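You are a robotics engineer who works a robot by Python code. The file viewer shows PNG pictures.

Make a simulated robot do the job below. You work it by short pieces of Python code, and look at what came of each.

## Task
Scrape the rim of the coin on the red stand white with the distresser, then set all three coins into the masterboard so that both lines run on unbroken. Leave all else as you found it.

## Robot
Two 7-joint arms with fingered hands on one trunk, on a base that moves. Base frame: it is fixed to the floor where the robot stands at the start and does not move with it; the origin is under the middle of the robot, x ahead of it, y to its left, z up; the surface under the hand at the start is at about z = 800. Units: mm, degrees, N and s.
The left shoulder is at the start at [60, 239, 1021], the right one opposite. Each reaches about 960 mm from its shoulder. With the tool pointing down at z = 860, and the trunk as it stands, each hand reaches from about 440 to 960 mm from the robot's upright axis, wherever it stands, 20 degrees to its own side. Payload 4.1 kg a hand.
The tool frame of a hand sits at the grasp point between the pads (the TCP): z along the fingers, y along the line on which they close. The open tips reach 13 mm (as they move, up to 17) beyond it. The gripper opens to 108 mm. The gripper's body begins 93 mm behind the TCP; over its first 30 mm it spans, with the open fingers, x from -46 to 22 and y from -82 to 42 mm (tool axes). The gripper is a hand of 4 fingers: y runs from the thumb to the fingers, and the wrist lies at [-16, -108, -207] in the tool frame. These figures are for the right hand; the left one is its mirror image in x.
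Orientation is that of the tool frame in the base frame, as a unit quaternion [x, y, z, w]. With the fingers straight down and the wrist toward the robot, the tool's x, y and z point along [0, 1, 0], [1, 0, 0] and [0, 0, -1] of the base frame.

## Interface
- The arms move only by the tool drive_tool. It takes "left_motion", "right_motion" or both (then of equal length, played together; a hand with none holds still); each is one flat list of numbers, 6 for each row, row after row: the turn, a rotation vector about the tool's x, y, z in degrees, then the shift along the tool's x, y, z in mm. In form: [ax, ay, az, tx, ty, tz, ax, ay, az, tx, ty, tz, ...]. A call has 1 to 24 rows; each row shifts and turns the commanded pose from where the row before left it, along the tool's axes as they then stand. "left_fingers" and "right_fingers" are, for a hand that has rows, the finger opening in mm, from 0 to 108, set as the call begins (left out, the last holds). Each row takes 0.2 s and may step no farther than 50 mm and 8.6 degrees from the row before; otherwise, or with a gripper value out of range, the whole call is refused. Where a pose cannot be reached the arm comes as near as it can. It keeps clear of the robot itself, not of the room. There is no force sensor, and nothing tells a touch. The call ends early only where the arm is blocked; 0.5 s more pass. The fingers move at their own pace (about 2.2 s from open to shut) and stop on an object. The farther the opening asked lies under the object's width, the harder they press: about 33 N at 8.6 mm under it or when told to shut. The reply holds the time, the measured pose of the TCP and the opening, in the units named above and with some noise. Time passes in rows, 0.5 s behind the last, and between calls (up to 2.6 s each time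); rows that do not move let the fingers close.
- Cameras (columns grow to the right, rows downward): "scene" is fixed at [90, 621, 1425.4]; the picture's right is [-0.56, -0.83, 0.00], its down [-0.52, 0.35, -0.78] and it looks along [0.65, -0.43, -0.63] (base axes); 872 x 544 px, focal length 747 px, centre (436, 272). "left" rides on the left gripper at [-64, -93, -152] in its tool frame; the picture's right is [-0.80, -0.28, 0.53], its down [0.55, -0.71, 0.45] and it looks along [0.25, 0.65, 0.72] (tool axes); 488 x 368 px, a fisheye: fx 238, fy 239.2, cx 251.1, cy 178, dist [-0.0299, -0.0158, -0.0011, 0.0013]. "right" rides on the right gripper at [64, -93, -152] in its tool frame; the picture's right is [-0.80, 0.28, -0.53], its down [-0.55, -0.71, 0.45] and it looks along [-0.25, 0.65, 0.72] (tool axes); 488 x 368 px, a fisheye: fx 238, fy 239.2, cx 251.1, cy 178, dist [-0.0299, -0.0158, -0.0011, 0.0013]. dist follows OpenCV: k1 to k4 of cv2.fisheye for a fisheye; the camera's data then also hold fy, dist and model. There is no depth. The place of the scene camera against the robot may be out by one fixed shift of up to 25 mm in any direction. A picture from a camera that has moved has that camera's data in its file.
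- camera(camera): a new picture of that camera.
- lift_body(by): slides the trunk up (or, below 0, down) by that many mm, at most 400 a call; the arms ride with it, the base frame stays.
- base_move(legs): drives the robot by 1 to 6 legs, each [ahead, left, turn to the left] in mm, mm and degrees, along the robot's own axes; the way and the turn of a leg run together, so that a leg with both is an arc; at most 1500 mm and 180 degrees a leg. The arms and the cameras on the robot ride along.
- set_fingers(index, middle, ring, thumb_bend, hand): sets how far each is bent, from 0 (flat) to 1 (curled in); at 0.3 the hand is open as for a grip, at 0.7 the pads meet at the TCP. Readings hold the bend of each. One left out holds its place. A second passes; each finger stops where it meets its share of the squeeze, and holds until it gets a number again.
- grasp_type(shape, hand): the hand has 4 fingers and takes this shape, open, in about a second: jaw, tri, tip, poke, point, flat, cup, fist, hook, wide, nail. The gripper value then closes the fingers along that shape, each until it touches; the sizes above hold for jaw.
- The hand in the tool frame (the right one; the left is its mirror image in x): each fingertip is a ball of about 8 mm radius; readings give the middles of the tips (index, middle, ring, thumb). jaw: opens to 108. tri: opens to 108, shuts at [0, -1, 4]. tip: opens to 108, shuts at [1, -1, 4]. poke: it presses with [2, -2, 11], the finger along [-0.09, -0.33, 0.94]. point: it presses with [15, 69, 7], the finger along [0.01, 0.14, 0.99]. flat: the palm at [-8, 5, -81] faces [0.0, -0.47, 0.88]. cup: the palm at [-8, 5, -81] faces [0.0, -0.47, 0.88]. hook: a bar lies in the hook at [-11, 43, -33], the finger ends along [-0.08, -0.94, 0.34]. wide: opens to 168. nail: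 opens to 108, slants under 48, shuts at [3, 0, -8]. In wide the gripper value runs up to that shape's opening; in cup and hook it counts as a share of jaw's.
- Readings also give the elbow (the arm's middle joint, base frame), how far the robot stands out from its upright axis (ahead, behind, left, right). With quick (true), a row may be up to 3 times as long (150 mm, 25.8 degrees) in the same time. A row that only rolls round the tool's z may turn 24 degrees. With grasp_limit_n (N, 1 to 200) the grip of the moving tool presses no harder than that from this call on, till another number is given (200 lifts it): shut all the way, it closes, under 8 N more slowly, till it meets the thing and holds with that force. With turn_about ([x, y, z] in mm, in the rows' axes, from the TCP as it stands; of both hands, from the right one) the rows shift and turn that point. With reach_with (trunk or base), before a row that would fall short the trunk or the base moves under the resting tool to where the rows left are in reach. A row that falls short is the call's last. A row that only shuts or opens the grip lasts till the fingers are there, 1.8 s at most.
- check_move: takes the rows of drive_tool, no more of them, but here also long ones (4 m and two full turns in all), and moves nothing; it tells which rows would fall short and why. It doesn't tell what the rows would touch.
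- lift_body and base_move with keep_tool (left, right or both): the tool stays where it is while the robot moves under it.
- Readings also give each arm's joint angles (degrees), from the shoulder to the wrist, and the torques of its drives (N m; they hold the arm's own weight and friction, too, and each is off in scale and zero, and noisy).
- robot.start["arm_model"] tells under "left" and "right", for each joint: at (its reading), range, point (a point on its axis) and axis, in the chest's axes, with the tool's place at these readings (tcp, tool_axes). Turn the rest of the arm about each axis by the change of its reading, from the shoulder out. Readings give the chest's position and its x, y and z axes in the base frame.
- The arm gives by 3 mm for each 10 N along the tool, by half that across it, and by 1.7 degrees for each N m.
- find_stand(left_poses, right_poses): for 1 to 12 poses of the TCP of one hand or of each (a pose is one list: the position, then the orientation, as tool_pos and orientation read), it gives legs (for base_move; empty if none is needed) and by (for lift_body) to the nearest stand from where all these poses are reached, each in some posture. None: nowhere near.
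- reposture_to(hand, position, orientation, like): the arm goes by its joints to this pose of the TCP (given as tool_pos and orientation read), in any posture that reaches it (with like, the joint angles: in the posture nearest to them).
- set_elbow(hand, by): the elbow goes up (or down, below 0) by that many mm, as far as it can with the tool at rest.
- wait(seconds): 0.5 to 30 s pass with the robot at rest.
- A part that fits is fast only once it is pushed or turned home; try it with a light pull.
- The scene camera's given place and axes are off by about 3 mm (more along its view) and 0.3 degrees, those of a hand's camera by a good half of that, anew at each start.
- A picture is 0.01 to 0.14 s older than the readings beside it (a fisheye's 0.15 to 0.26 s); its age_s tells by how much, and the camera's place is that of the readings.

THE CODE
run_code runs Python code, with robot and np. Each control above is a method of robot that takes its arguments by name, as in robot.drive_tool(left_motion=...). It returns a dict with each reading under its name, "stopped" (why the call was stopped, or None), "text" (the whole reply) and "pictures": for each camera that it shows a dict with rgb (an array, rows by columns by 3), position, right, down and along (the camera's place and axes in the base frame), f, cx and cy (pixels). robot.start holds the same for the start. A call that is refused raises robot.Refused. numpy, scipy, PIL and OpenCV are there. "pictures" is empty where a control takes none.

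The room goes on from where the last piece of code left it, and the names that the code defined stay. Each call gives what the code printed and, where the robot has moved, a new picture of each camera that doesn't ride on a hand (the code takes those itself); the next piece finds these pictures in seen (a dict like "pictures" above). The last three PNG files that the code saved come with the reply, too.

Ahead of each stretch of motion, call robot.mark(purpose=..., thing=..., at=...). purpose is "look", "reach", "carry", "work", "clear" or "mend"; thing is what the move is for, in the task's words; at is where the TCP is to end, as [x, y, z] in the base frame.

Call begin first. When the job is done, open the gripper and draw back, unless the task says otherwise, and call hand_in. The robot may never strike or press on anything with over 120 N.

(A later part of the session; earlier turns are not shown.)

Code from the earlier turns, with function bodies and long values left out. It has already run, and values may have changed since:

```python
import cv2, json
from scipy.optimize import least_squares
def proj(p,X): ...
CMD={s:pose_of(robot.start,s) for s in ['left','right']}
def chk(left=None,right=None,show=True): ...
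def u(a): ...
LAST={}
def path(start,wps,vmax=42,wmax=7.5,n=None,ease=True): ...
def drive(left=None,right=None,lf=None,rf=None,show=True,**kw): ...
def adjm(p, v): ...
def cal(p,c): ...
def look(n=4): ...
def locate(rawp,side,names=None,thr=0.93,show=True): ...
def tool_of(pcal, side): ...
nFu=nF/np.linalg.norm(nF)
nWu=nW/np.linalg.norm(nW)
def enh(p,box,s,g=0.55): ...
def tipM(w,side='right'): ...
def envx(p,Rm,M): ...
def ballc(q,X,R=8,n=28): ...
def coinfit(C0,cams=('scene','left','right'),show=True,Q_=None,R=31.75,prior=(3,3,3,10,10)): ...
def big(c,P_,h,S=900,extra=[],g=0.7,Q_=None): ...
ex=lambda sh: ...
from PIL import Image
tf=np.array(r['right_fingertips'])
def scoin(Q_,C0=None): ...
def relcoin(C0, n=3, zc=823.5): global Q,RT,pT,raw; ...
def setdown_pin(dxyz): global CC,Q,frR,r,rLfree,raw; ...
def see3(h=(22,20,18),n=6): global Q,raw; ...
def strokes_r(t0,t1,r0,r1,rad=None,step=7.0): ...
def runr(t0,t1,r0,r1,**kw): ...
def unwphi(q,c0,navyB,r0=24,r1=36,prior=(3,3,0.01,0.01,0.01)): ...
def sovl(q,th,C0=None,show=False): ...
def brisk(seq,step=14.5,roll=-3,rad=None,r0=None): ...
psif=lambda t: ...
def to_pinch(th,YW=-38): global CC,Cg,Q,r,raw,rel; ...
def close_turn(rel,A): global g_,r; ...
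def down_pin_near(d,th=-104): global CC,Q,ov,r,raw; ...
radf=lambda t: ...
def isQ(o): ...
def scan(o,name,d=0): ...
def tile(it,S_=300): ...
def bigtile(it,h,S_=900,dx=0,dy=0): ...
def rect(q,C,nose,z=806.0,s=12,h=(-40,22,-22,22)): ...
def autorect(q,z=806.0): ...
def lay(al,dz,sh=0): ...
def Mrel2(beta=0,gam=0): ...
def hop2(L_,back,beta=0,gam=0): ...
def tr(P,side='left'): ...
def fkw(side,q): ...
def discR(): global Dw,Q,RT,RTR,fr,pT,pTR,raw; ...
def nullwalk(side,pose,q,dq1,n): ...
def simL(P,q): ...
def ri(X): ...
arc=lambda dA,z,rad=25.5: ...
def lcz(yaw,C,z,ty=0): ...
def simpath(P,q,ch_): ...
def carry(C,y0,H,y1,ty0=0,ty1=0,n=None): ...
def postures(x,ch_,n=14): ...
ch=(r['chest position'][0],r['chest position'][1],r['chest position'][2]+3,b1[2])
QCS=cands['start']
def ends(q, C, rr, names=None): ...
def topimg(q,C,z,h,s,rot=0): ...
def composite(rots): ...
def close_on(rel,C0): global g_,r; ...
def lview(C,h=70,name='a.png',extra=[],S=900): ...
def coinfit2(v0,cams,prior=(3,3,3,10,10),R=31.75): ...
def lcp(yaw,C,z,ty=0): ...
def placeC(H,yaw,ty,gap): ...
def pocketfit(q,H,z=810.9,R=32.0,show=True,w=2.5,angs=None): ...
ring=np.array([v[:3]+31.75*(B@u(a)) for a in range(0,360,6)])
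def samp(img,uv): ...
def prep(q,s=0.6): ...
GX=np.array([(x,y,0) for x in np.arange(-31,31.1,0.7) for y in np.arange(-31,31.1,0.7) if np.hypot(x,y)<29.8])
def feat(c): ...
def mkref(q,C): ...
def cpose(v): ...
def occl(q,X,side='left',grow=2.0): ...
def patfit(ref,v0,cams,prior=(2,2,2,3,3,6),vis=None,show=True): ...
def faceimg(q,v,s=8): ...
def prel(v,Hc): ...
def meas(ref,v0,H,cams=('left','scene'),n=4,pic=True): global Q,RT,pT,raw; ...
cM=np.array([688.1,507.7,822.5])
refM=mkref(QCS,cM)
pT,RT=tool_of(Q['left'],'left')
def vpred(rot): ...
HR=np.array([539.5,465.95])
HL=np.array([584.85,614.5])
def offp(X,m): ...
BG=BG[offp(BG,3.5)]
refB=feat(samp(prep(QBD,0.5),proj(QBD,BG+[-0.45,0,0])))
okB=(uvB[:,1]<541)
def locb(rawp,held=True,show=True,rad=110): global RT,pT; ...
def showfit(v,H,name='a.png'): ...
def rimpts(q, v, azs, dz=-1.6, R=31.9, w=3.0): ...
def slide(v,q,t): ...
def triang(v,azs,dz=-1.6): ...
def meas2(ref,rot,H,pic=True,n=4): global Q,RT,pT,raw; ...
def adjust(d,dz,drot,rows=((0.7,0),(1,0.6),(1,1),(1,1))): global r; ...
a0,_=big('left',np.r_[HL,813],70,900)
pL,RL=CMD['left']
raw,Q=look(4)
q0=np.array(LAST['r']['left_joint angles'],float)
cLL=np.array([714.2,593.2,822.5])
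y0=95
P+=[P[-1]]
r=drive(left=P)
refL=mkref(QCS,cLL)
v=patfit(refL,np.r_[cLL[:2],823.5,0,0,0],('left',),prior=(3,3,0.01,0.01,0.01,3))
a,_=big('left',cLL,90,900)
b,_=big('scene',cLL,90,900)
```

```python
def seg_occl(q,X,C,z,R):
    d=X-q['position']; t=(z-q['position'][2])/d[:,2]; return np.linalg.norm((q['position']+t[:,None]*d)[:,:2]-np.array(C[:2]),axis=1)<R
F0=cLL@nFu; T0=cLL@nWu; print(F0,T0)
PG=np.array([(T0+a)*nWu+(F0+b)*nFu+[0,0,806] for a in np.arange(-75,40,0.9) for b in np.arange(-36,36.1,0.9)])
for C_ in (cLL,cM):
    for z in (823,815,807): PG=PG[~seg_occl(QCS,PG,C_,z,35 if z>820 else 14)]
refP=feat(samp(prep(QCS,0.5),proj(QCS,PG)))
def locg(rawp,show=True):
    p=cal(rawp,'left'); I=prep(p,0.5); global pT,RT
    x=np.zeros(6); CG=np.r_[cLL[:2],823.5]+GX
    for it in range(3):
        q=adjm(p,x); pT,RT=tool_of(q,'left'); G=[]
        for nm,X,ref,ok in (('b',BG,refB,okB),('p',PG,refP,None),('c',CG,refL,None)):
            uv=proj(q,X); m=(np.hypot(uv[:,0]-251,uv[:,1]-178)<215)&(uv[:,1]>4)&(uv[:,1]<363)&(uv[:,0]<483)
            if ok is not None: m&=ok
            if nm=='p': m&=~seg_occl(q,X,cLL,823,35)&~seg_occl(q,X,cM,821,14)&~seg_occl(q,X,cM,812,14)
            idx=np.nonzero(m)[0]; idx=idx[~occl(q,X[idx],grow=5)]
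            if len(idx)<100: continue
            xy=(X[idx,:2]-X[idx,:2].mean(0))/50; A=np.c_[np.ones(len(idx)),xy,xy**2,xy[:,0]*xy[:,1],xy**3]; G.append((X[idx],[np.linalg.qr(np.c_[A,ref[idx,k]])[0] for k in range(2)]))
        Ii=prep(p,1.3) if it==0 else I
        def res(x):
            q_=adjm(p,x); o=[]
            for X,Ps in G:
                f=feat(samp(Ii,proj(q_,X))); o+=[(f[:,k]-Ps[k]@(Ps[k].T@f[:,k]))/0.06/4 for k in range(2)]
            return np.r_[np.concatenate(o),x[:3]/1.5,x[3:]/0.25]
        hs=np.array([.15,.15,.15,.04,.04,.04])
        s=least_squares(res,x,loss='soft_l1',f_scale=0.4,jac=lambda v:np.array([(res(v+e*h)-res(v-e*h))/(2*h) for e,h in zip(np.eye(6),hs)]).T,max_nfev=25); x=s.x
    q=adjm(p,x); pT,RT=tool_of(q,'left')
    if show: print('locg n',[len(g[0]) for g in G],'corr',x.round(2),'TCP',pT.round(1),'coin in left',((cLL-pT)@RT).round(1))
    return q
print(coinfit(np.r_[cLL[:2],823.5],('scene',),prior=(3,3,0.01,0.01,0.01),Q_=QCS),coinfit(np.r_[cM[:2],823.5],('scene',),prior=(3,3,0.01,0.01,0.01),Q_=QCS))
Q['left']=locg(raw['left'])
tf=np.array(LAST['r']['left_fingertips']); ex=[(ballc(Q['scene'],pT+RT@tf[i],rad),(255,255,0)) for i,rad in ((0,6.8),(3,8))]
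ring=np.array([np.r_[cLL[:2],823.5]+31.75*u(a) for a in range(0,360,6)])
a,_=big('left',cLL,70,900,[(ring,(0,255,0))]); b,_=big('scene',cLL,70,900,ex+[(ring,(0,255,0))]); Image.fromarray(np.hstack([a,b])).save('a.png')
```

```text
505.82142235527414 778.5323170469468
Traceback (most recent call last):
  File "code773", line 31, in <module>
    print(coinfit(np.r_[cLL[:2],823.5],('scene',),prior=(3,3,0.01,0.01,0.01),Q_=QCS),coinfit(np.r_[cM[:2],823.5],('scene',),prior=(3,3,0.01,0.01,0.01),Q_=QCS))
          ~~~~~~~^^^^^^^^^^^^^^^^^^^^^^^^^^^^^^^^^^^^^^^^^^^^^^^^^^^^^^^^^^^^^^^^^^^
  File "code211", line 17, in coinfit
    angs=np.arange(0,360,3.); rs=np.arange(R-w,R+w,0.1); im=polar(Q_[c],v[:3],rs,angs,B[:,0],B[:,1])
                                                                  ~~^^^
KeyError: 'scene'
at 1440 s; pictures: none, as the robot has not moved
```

```python
print(coinfit(np.r_[cLL[:2],823.5],('scene',),prior=(3,3,0.01,0.01,0.01),Q_={'scene':QCS}),coinfit(np.r_[cM[:2],823.5],('scene',),prior=(3,3,0.01,0.01,0.01),Q_={'scene':QCS}))
Q['left']=locg(raw['left'])
tf=np.array(LAST['r']['left_fingertips']); ex=[(ballc(Q['scene'],pT+RT@tf[i],rad),(255,255,0)) for i,rad in ((0,6.8),(3,8))]
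ring=np.array([np.r_[cLL[:2],823.5]+31.75*u(a) for a in range(0,360,6)])
a,_=big('left',cLL,70,900,[(ring,(0,255,0))]); b,_=big('scene',cLL,70,900,ex+[(ring,(0,255,0))]); Image.fromarray(np.hstack([a,b])).save('a.png')
```

```text
coin top centre [713.7 592.9 823.5] tilt [-0. -0.] n [112] med 0.2
coin top centre [687.4 507.4 823.5] tilt [ 0. -0.] n [114] med 0.2
[713.7 592.9 823.5  -0.   -0. ] [687.4 507.4 823.5   0.   -0. ]
locg n [4510, 752, 4953] corr [ 0.7  1.4 -1.9 -0.1 -0.2  0.1] TCP [715.1 592.1 838.6] coin in left [ 0.8  0.9 16.1]
at 1440 s; pictures: a.png
```

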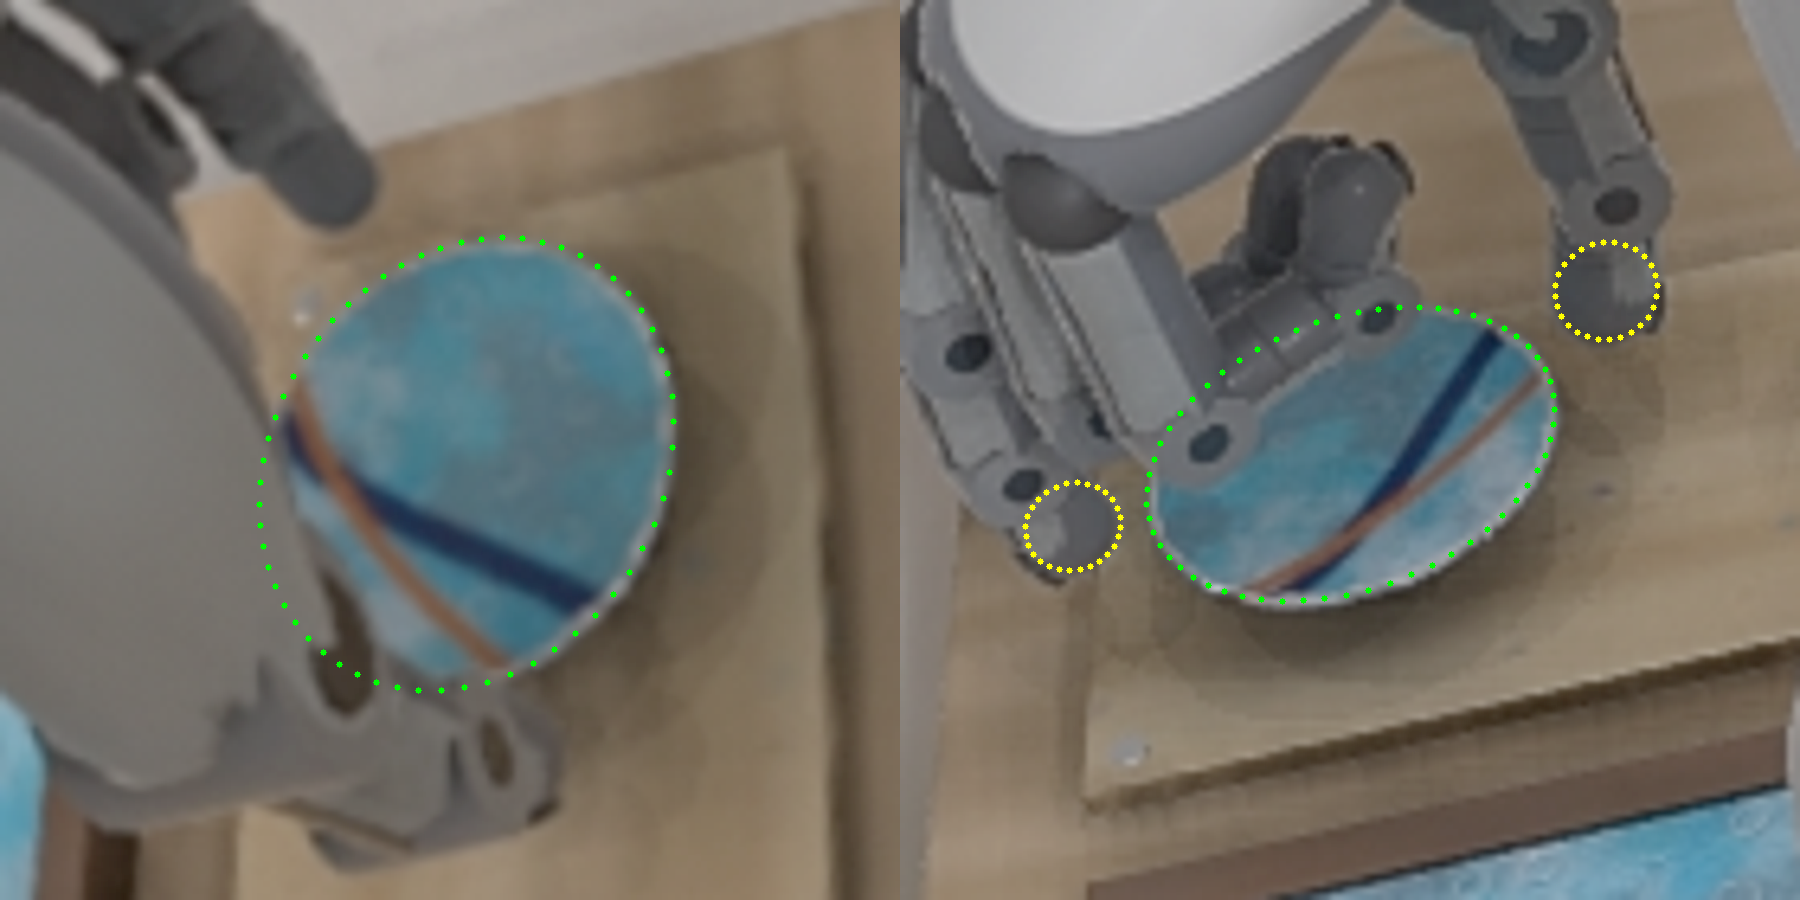

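```python
pL,RL=CMD['left']; d=RL@(np.array([0.8,0.6,16.0])-[1.7,-0.1,4.5])
P=[(pL+d*f,RL) for f in (0.25,0.6,0.85,1,1)]
r=drive(left=P,grasp_limit_n=3,show=False)
def measL():
    global raw,Q
    raw,Q=look(4); Q['left']=locg(raw['left']); r=LAST['r']; print('read',r['left_tool_pos'],'cmd',CMD['left'][0].round(1),r['left_fingertips'][0],r['left_fingertips'][3],r['left_gripper_width'])
    c2=coinfit(np.r_[cLL[:2],823.5],('left',),prior=(4,4,4,0.01,0.01),show=False)[:3]; print('free z',((c2-[0,0,1]-pT)@RT).round(1))
    tf=np.array(r['left_fingertips']); ex=[(ballc(Q['scene'],pT+RT@tf[i],rad),(255,255,0)) for i,rad in ((0,6.8),(3,8))]
    a,_=big('left',cLL,70,900); b,_=big('scene',cLL,70,900,ex); Image.fromarray(np.hstack([a,b])).save('a.png'); return (cLL-pT)@RT
rel=measL()
```

```text
locg n [3936, 563, 4236] corr [ 0.8  2.9 -0.5  0.1 -0.4 -0.1] TCP [716.5 593.1 825.8] coin in left [2.2 0.2 3.3]
read [716.9, 594.1, 827.1] cmd [716.6 594.6 825.9] [0.0, 43.2, 5.0] [5.6, -43.1, 2.5] 74.8
free z [ 1.8 -2.6 -0.6]
at 1442 s; pictures: scene, a.png
```

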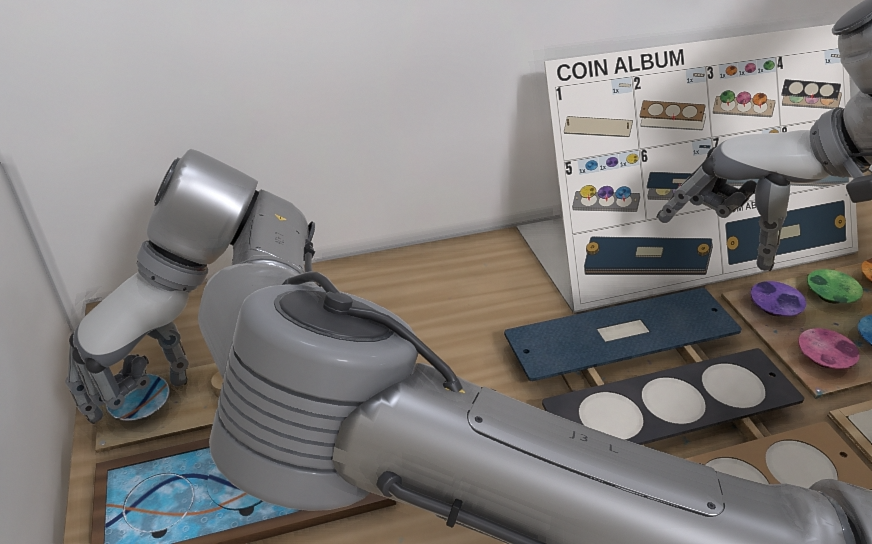

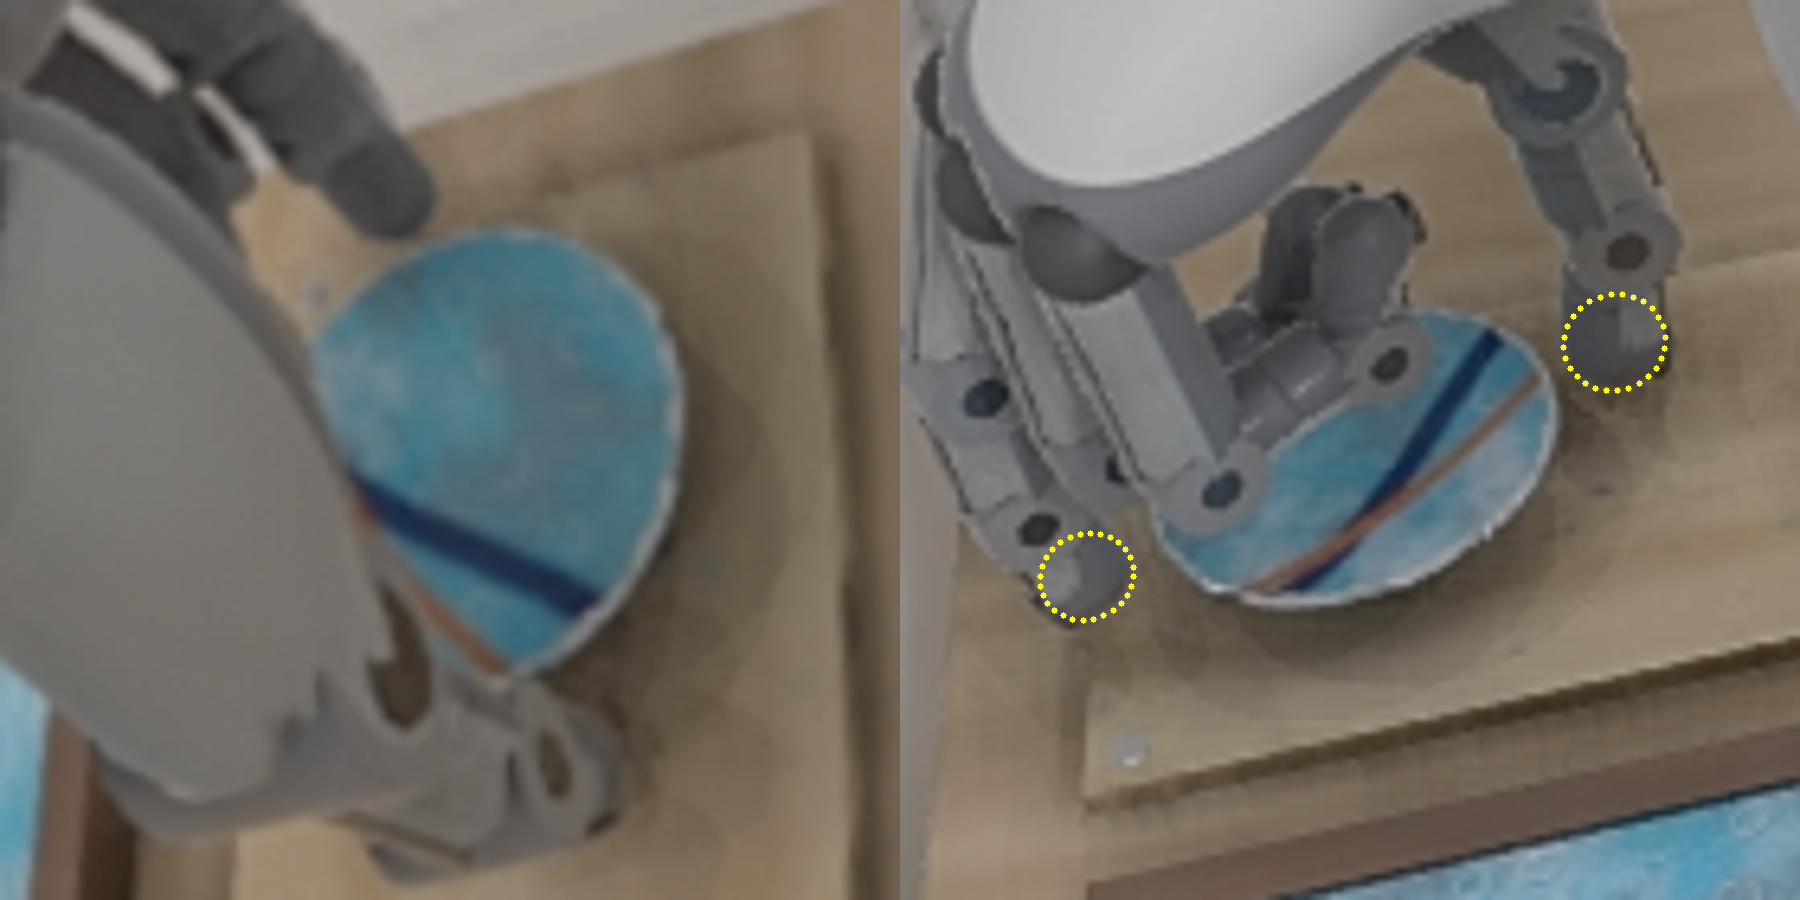

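```python
pL,RL=CMD['left']; g_=(pL+RL@np.array([0.3,0.2,-1.0]),RL)
r=drive(left=[g_,g_],show=False); rel=measL()
if 3.8<rel[2]<5.1 and abs(rel[0]-2.0)<0.9:
    r=drive(left=[g_]*6,lf=55,grasp_limit_n=3,show=False); rel=measL()
```

```text
locg n [3942, 585, 4244] corr [ 1.   2.6 -1.3 -0.  -0.3 -0. ] TCP [716.3 593.6 825.7] coin in left [ 2.1 -0.3  3.2]
read [716.1, 595.8, 826.3] cmd [716.3 594.7 826.9] [0.0, 43.2, 5.0] [5.6, -43.1, 2.5] 74.8
free z [ 1.9 -2.2  0.8]
at 1442 s; pictures: scene, a.png
```

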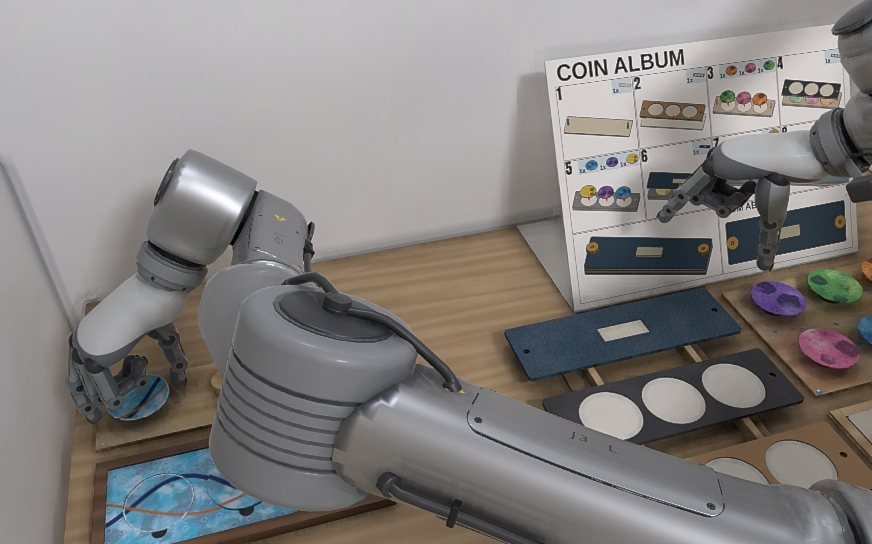

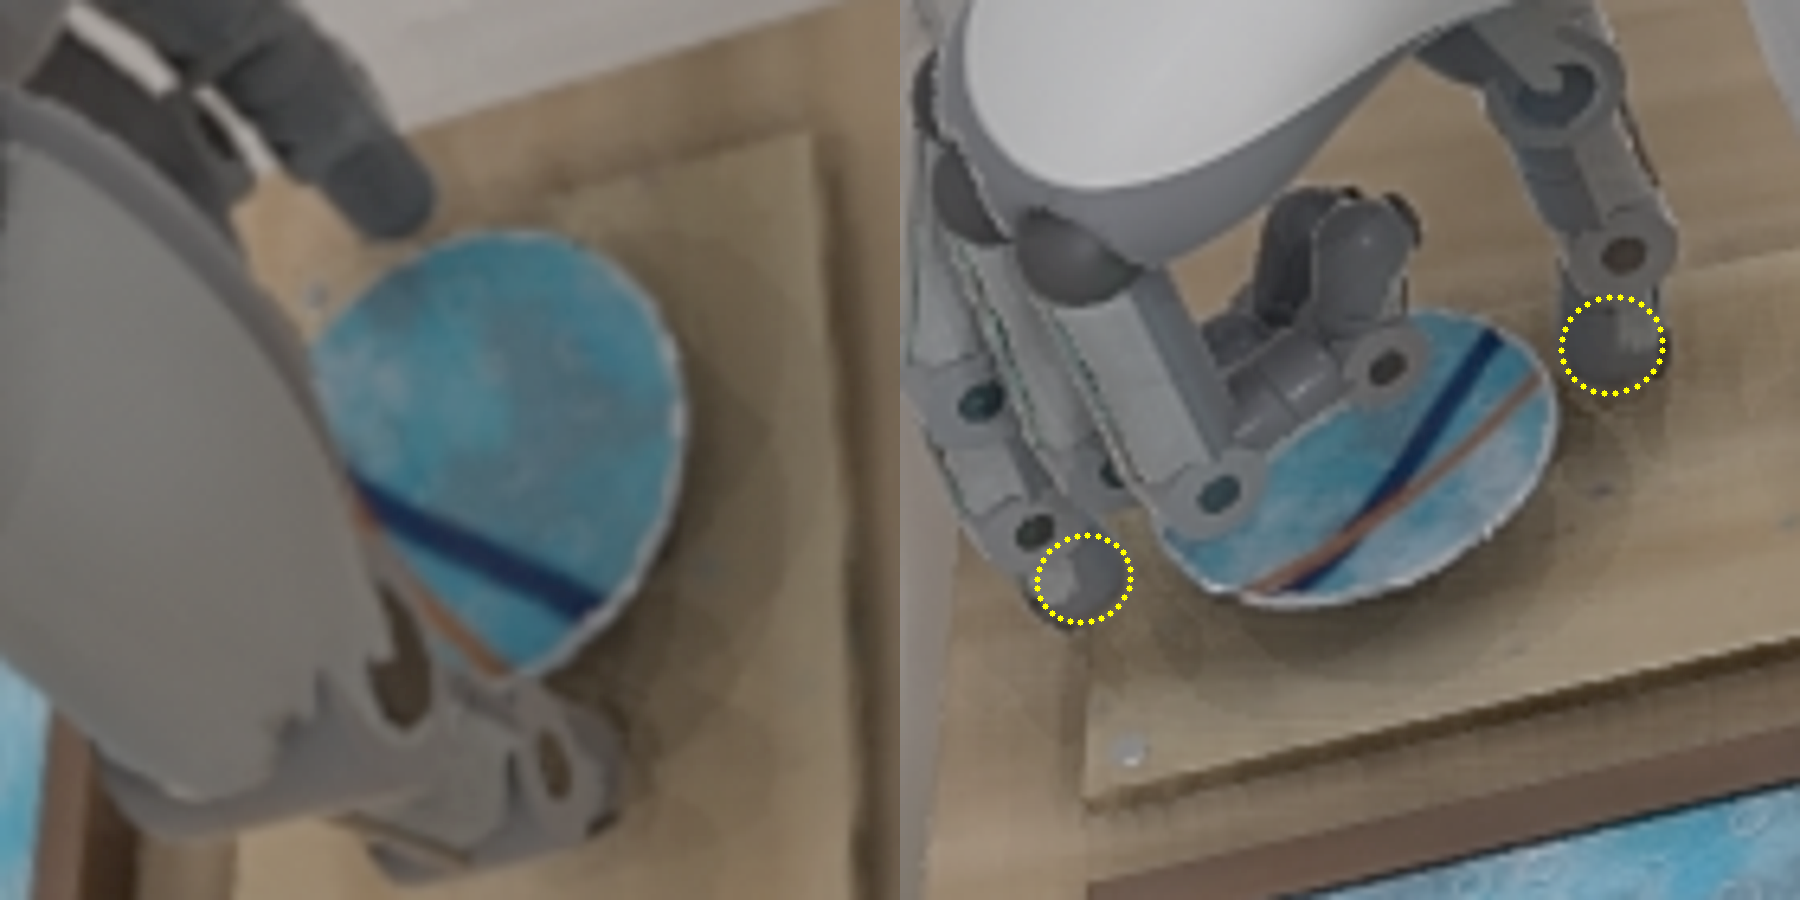

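```python
pL,RL=CMD['left']; g_=(pL+RL@np.array([0.1,-0.2,-1.0]),RL)
r=drive(left=[g_,g_],show=False); rel=measL()
if 3.9<rel[2]<5.1 and abs(rel[0]-2.0)<0.9:
    r=drive(left=[g_]*6,lf=55,grasp_limit_n=3,show=False); rel=measL()
```

```text
locg n [3999, 596, 4311] corr [ 1.5  2.1 -0.9 -0.1 -0.3  0. ] TCP [716.4 593.4 827.1] coin in left [ 2.2 -0.1  4.6]
read [716.2, 594.7, 829.2] cmd [716.2 594.5 827.9] [0.0, 43.2, 5.0] [5.6, -43.1, 2.5] 74.8
free z [ 1.8 -2.5  1.4]
locg n [4154, 759, 4235] corr [ 0.9  5.  -2.5  0.5 -0.3  0.2] TCP [715.8 592.  827.9] coin in left [1.5 1.2 5.4]
read [716.2, 594.7, 829.3] cmd [716.2 594.5 827.9] [0.1, 37.8, 3.9] [3.6, -37.9, 3.2] 63.9
free z [ 1.5 -0.2  4.4]
at 1445 s; pictures: scene, a.png
```

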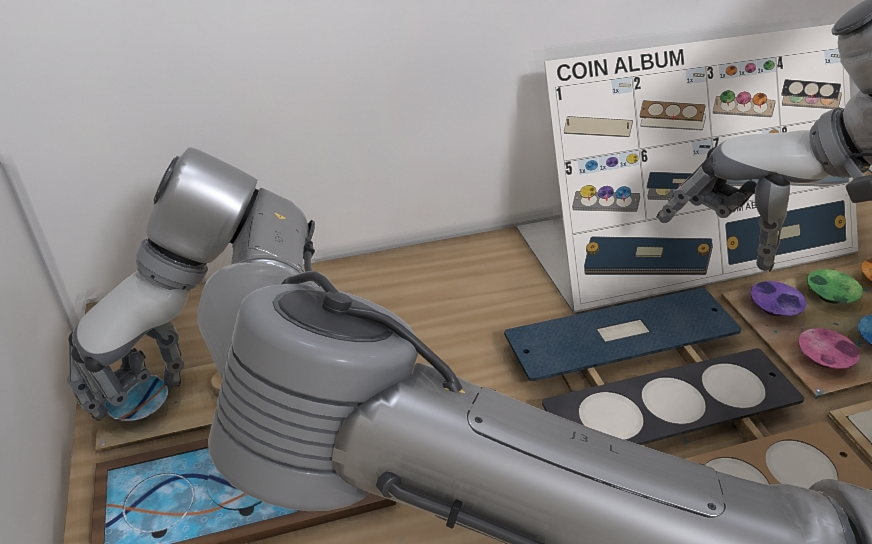

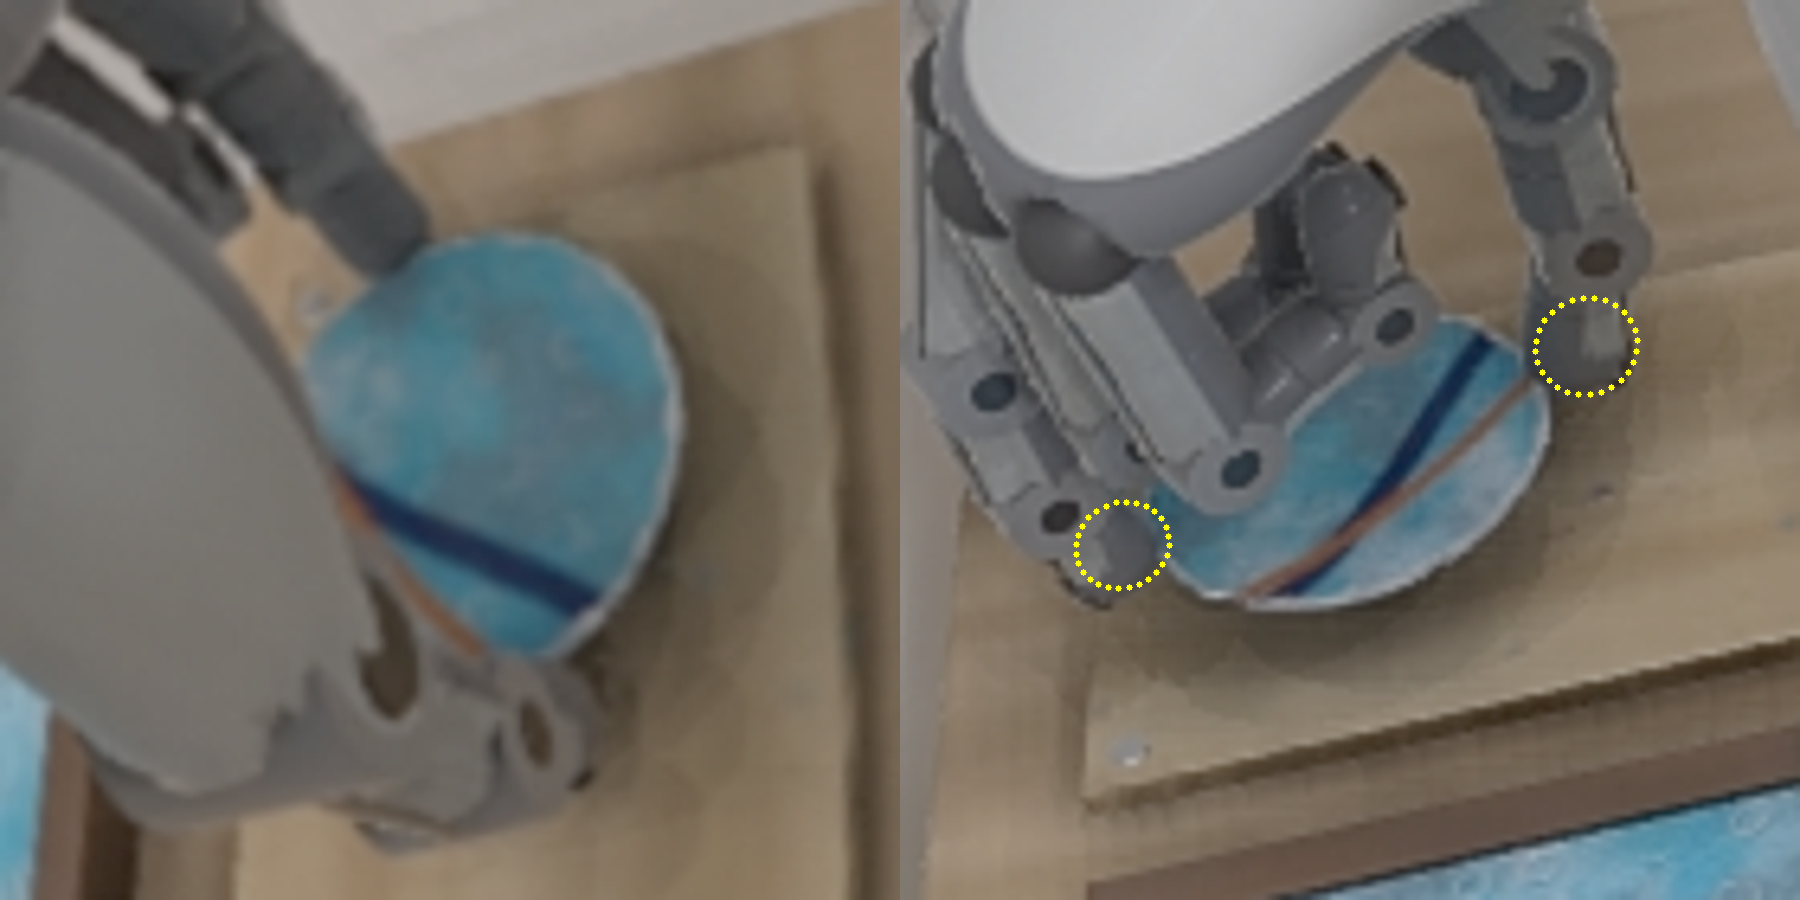

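```python
cL=np.array([1.6,0.6,4.7]); pL,RL=CMD['left']; Cc0=pL+RL@cL; YW=y0-205.5; Ht=placeC(HR,YW,18,1.5)
robot.mark(purpose='carry',thing='coin from the left stand, into the right pocket of the masterboard',at=lcp(YW,Ht,820,18)[0].round(1).tolist())
r=drive(left=[(pL+[0,0,z],RL) for z in (0,0.3,1.5,3.5,7)],show=False); print(r['left_gripper_width'],r['left_fingertips'])
raw,Q=look(2)
a,_=big('left',cLL+[0,0,7],70,900); b,_=big('scene',cLL,70,900); Image.fromarray(np.hstack([a,b])).save('a.png')
wp=[lcp(y0-8,Cc0+[-6,-4,0],838,0.5)]+[lcp(y0-205.5*s_,Cc0[:2]+(Ht-Cc0[:2])*min(1,s_*1.15),840,18*s_) for s_ in (0.3,0.55,0.8)]+[lcp(YW+6,Ht,835,17.3),lcp(YW,Ht,826,18)]
P=path(CMD['left'],wp,vmax=18,wmax=7.2); P+=[P[-1]]
print(len(P),tr(P),simpath(P,np.array(r['left_joint angles'],float),ch)); print([envx(*x,tipM(64,'left')) for x in P[::5]])
print(chk(left=[P[int(round(i))] for i in np.linspace(0,len(P)-1,24)],show=False)['text'][:600])
```

```text
63.5 [[0.1, 37.8, 3.9], [8.7, -4.2, -57.0], [26.8, -6.6, -65.1], [3.6, -37.9, 3.2]]
32 OK (np.float64(0.3), 147, 19, 15, array([  86. ,   83.3,  -89.1,   98.3,  145. ,  -66.2, -107.8]))
[(np.float64(4.5), 'coinL', 'thumb'), (np.float64(10.4), 'coinL', 'index'), (np.float64(17.5), 'coinL', 'index'), (np.float64(12.3), 'coinM', 'index'), (np.float64(19.3), 'frame', 'thumb'), (np.float64(19.0), 'frame', 'thumb'), (np.float64(5.7), 'frame', 'index')]
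every row is in reach
left fingertips at the last pose, as now bent (base frame): [[525.0, 432.0, 826.0], [530.0, 476.0, 887.0], [545.0, 474.0, 900.0], [555.0, 502.0, 828.0]]
at 1446 s; pictures: scene, a.png
```

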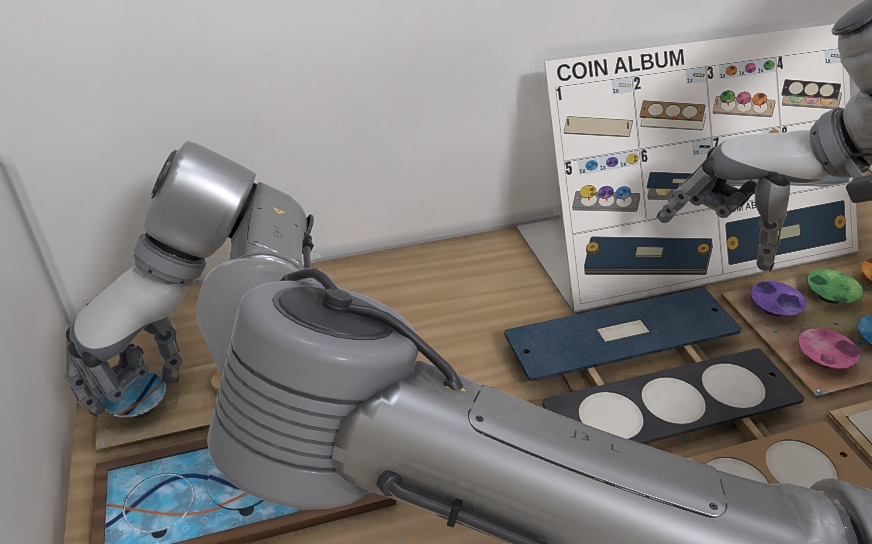

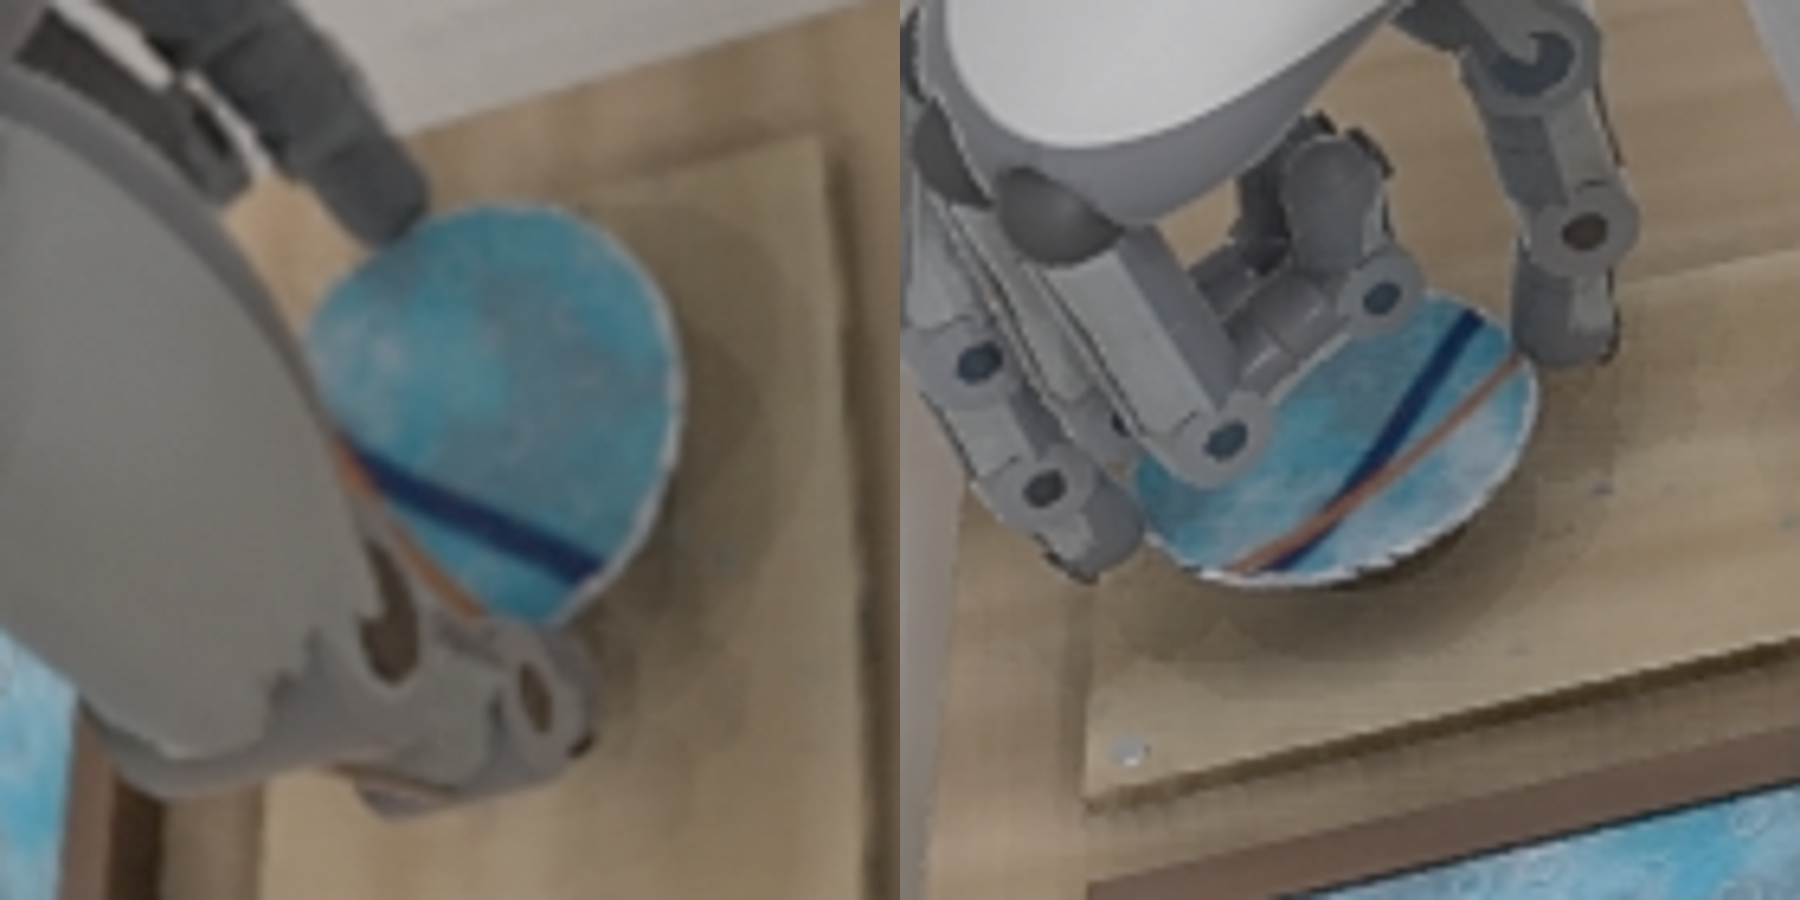

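```python
r=drive(left=P[:16],show=False); q1=np.array(r['left_joint angles'],float); s=simpath(P[16:],q1,ch); print(q1,r['left_gripper_width'],s,tr(P[16:]))
if not r['stopped'] and s[1]>105 and tr(P[16:])=='OK':
    r=drive(left=P[16:]); v=meas2(refL,-205.5,HR)
```

```text
[  93.7   87.2 -105.7  118.    60.   -38.6   46.2] 55.1 (np.float64(0.3), 147, 20, 15, array([  85. ,   83.4,  -87.8,   98.4,  144.5,  -66.4, -107.4])) OK
t 1453.4 stopped None chest [18.4, 49.9, 1016.1]
left [536.4 467.7 830.5] err [-0.3 -0.1  0.5] rot [-0.1 -0.1  0.1] w 55.1 tips [[-0.2, 35.0, 4.9], [8.5, -4.8, -51.2], [27.0, -7.2, -59.9], [3.2, -35.5, 2.9]] bend [0.49, 0.93, 0.95, 0.49] 
   q [86.1, 84.3, -87.5, 99.9, 144.2, -66.2, -106.0] tau [19.13, 7.07, 11.28, -1.79, 0.1, 0.03, 0.15]
locb n 5655 corr [ 0.5  0.8  1.1 -0.1 -0.4 -0.3] rms 0.031 TCP [537.8 468.2 830.8]
('left',) [ 540.6  473.9  827.8   28.3    8.2 -179.6] n [np.int64(4541)] rms 0.014
read [536.4, 467.7, 830.5] cmd [536.7 467.8 830. ] w 55.1
tilt 29.5 az -74  offset along -7.33 (edge at r=20.31) lateral 3.32  low corner z 810.6  centre z 826.9 turn -179.6
tilt 29.5 az -74  offset along -6.23 (edge at r=21.41) lateral 3.59  low corner z 809.6  centre z 825.9 turn -179.6
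tilt 29.5 az -74  offset along -5.14 (edge at r=22.50) lateral 3.85  low corner z 808.6  centre z 824.9 turn -179.6
at 1453 s; pictures: scene, a.png
```

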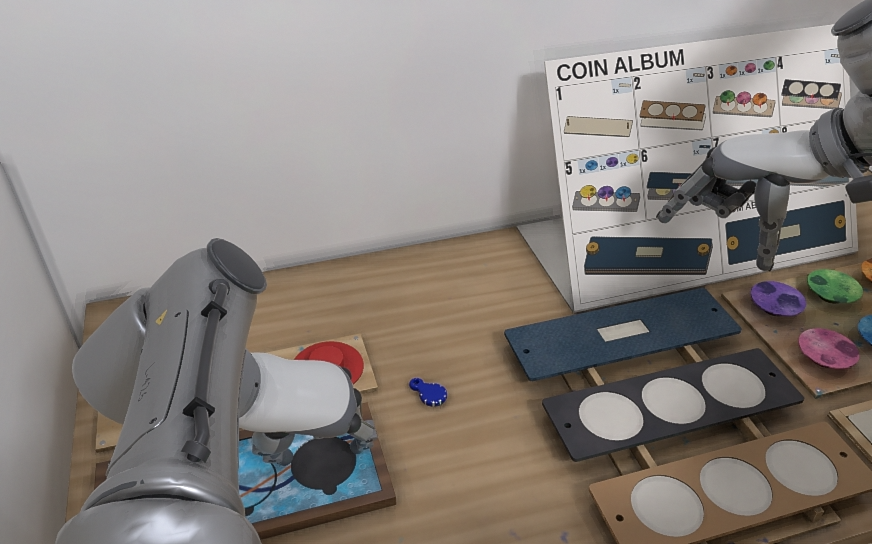

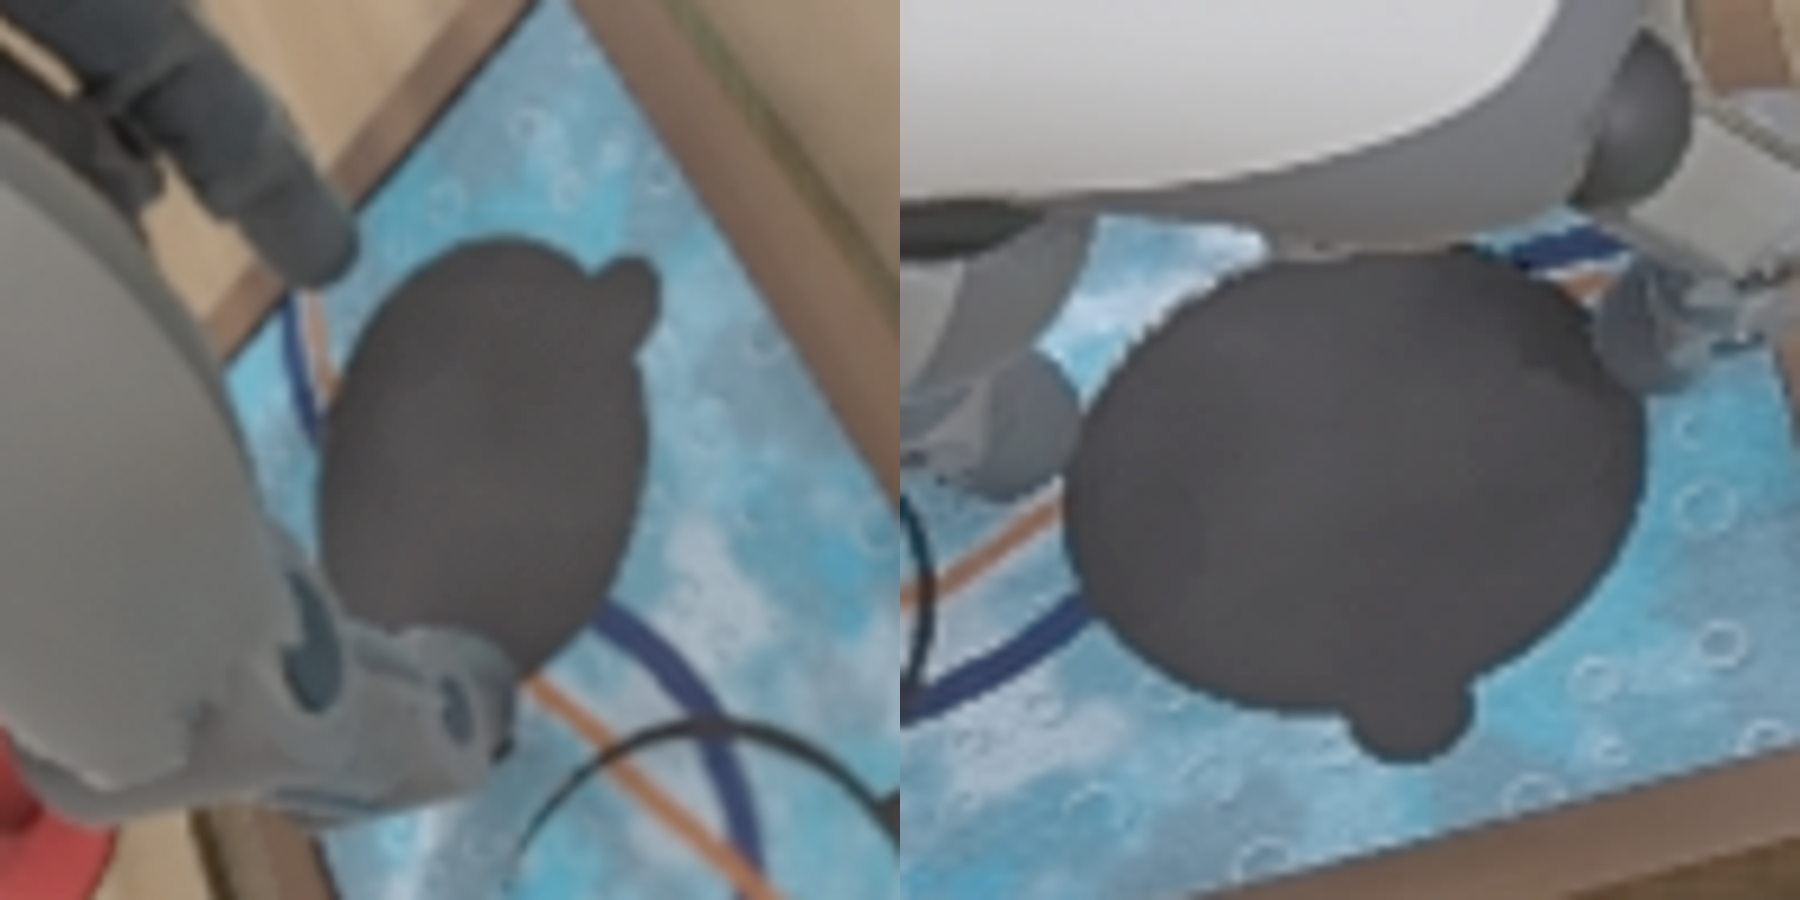

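```python
ims=[cv2.resize(enh(Q[c],(0,0,488,368),1,0.8),None,fx=1.9,fy=1.9,interpolation=cv2.INTER_CUBIC) for c in ('left','right')]
Image.fromarray(np.hstack(ims)).save('a.png')
Image.fromarray(enh(Q['scene'],(40,250,440,544),4,0.8)).save('b.png')
```

```text
at 1453 s; pictures: a.png, b.png
```

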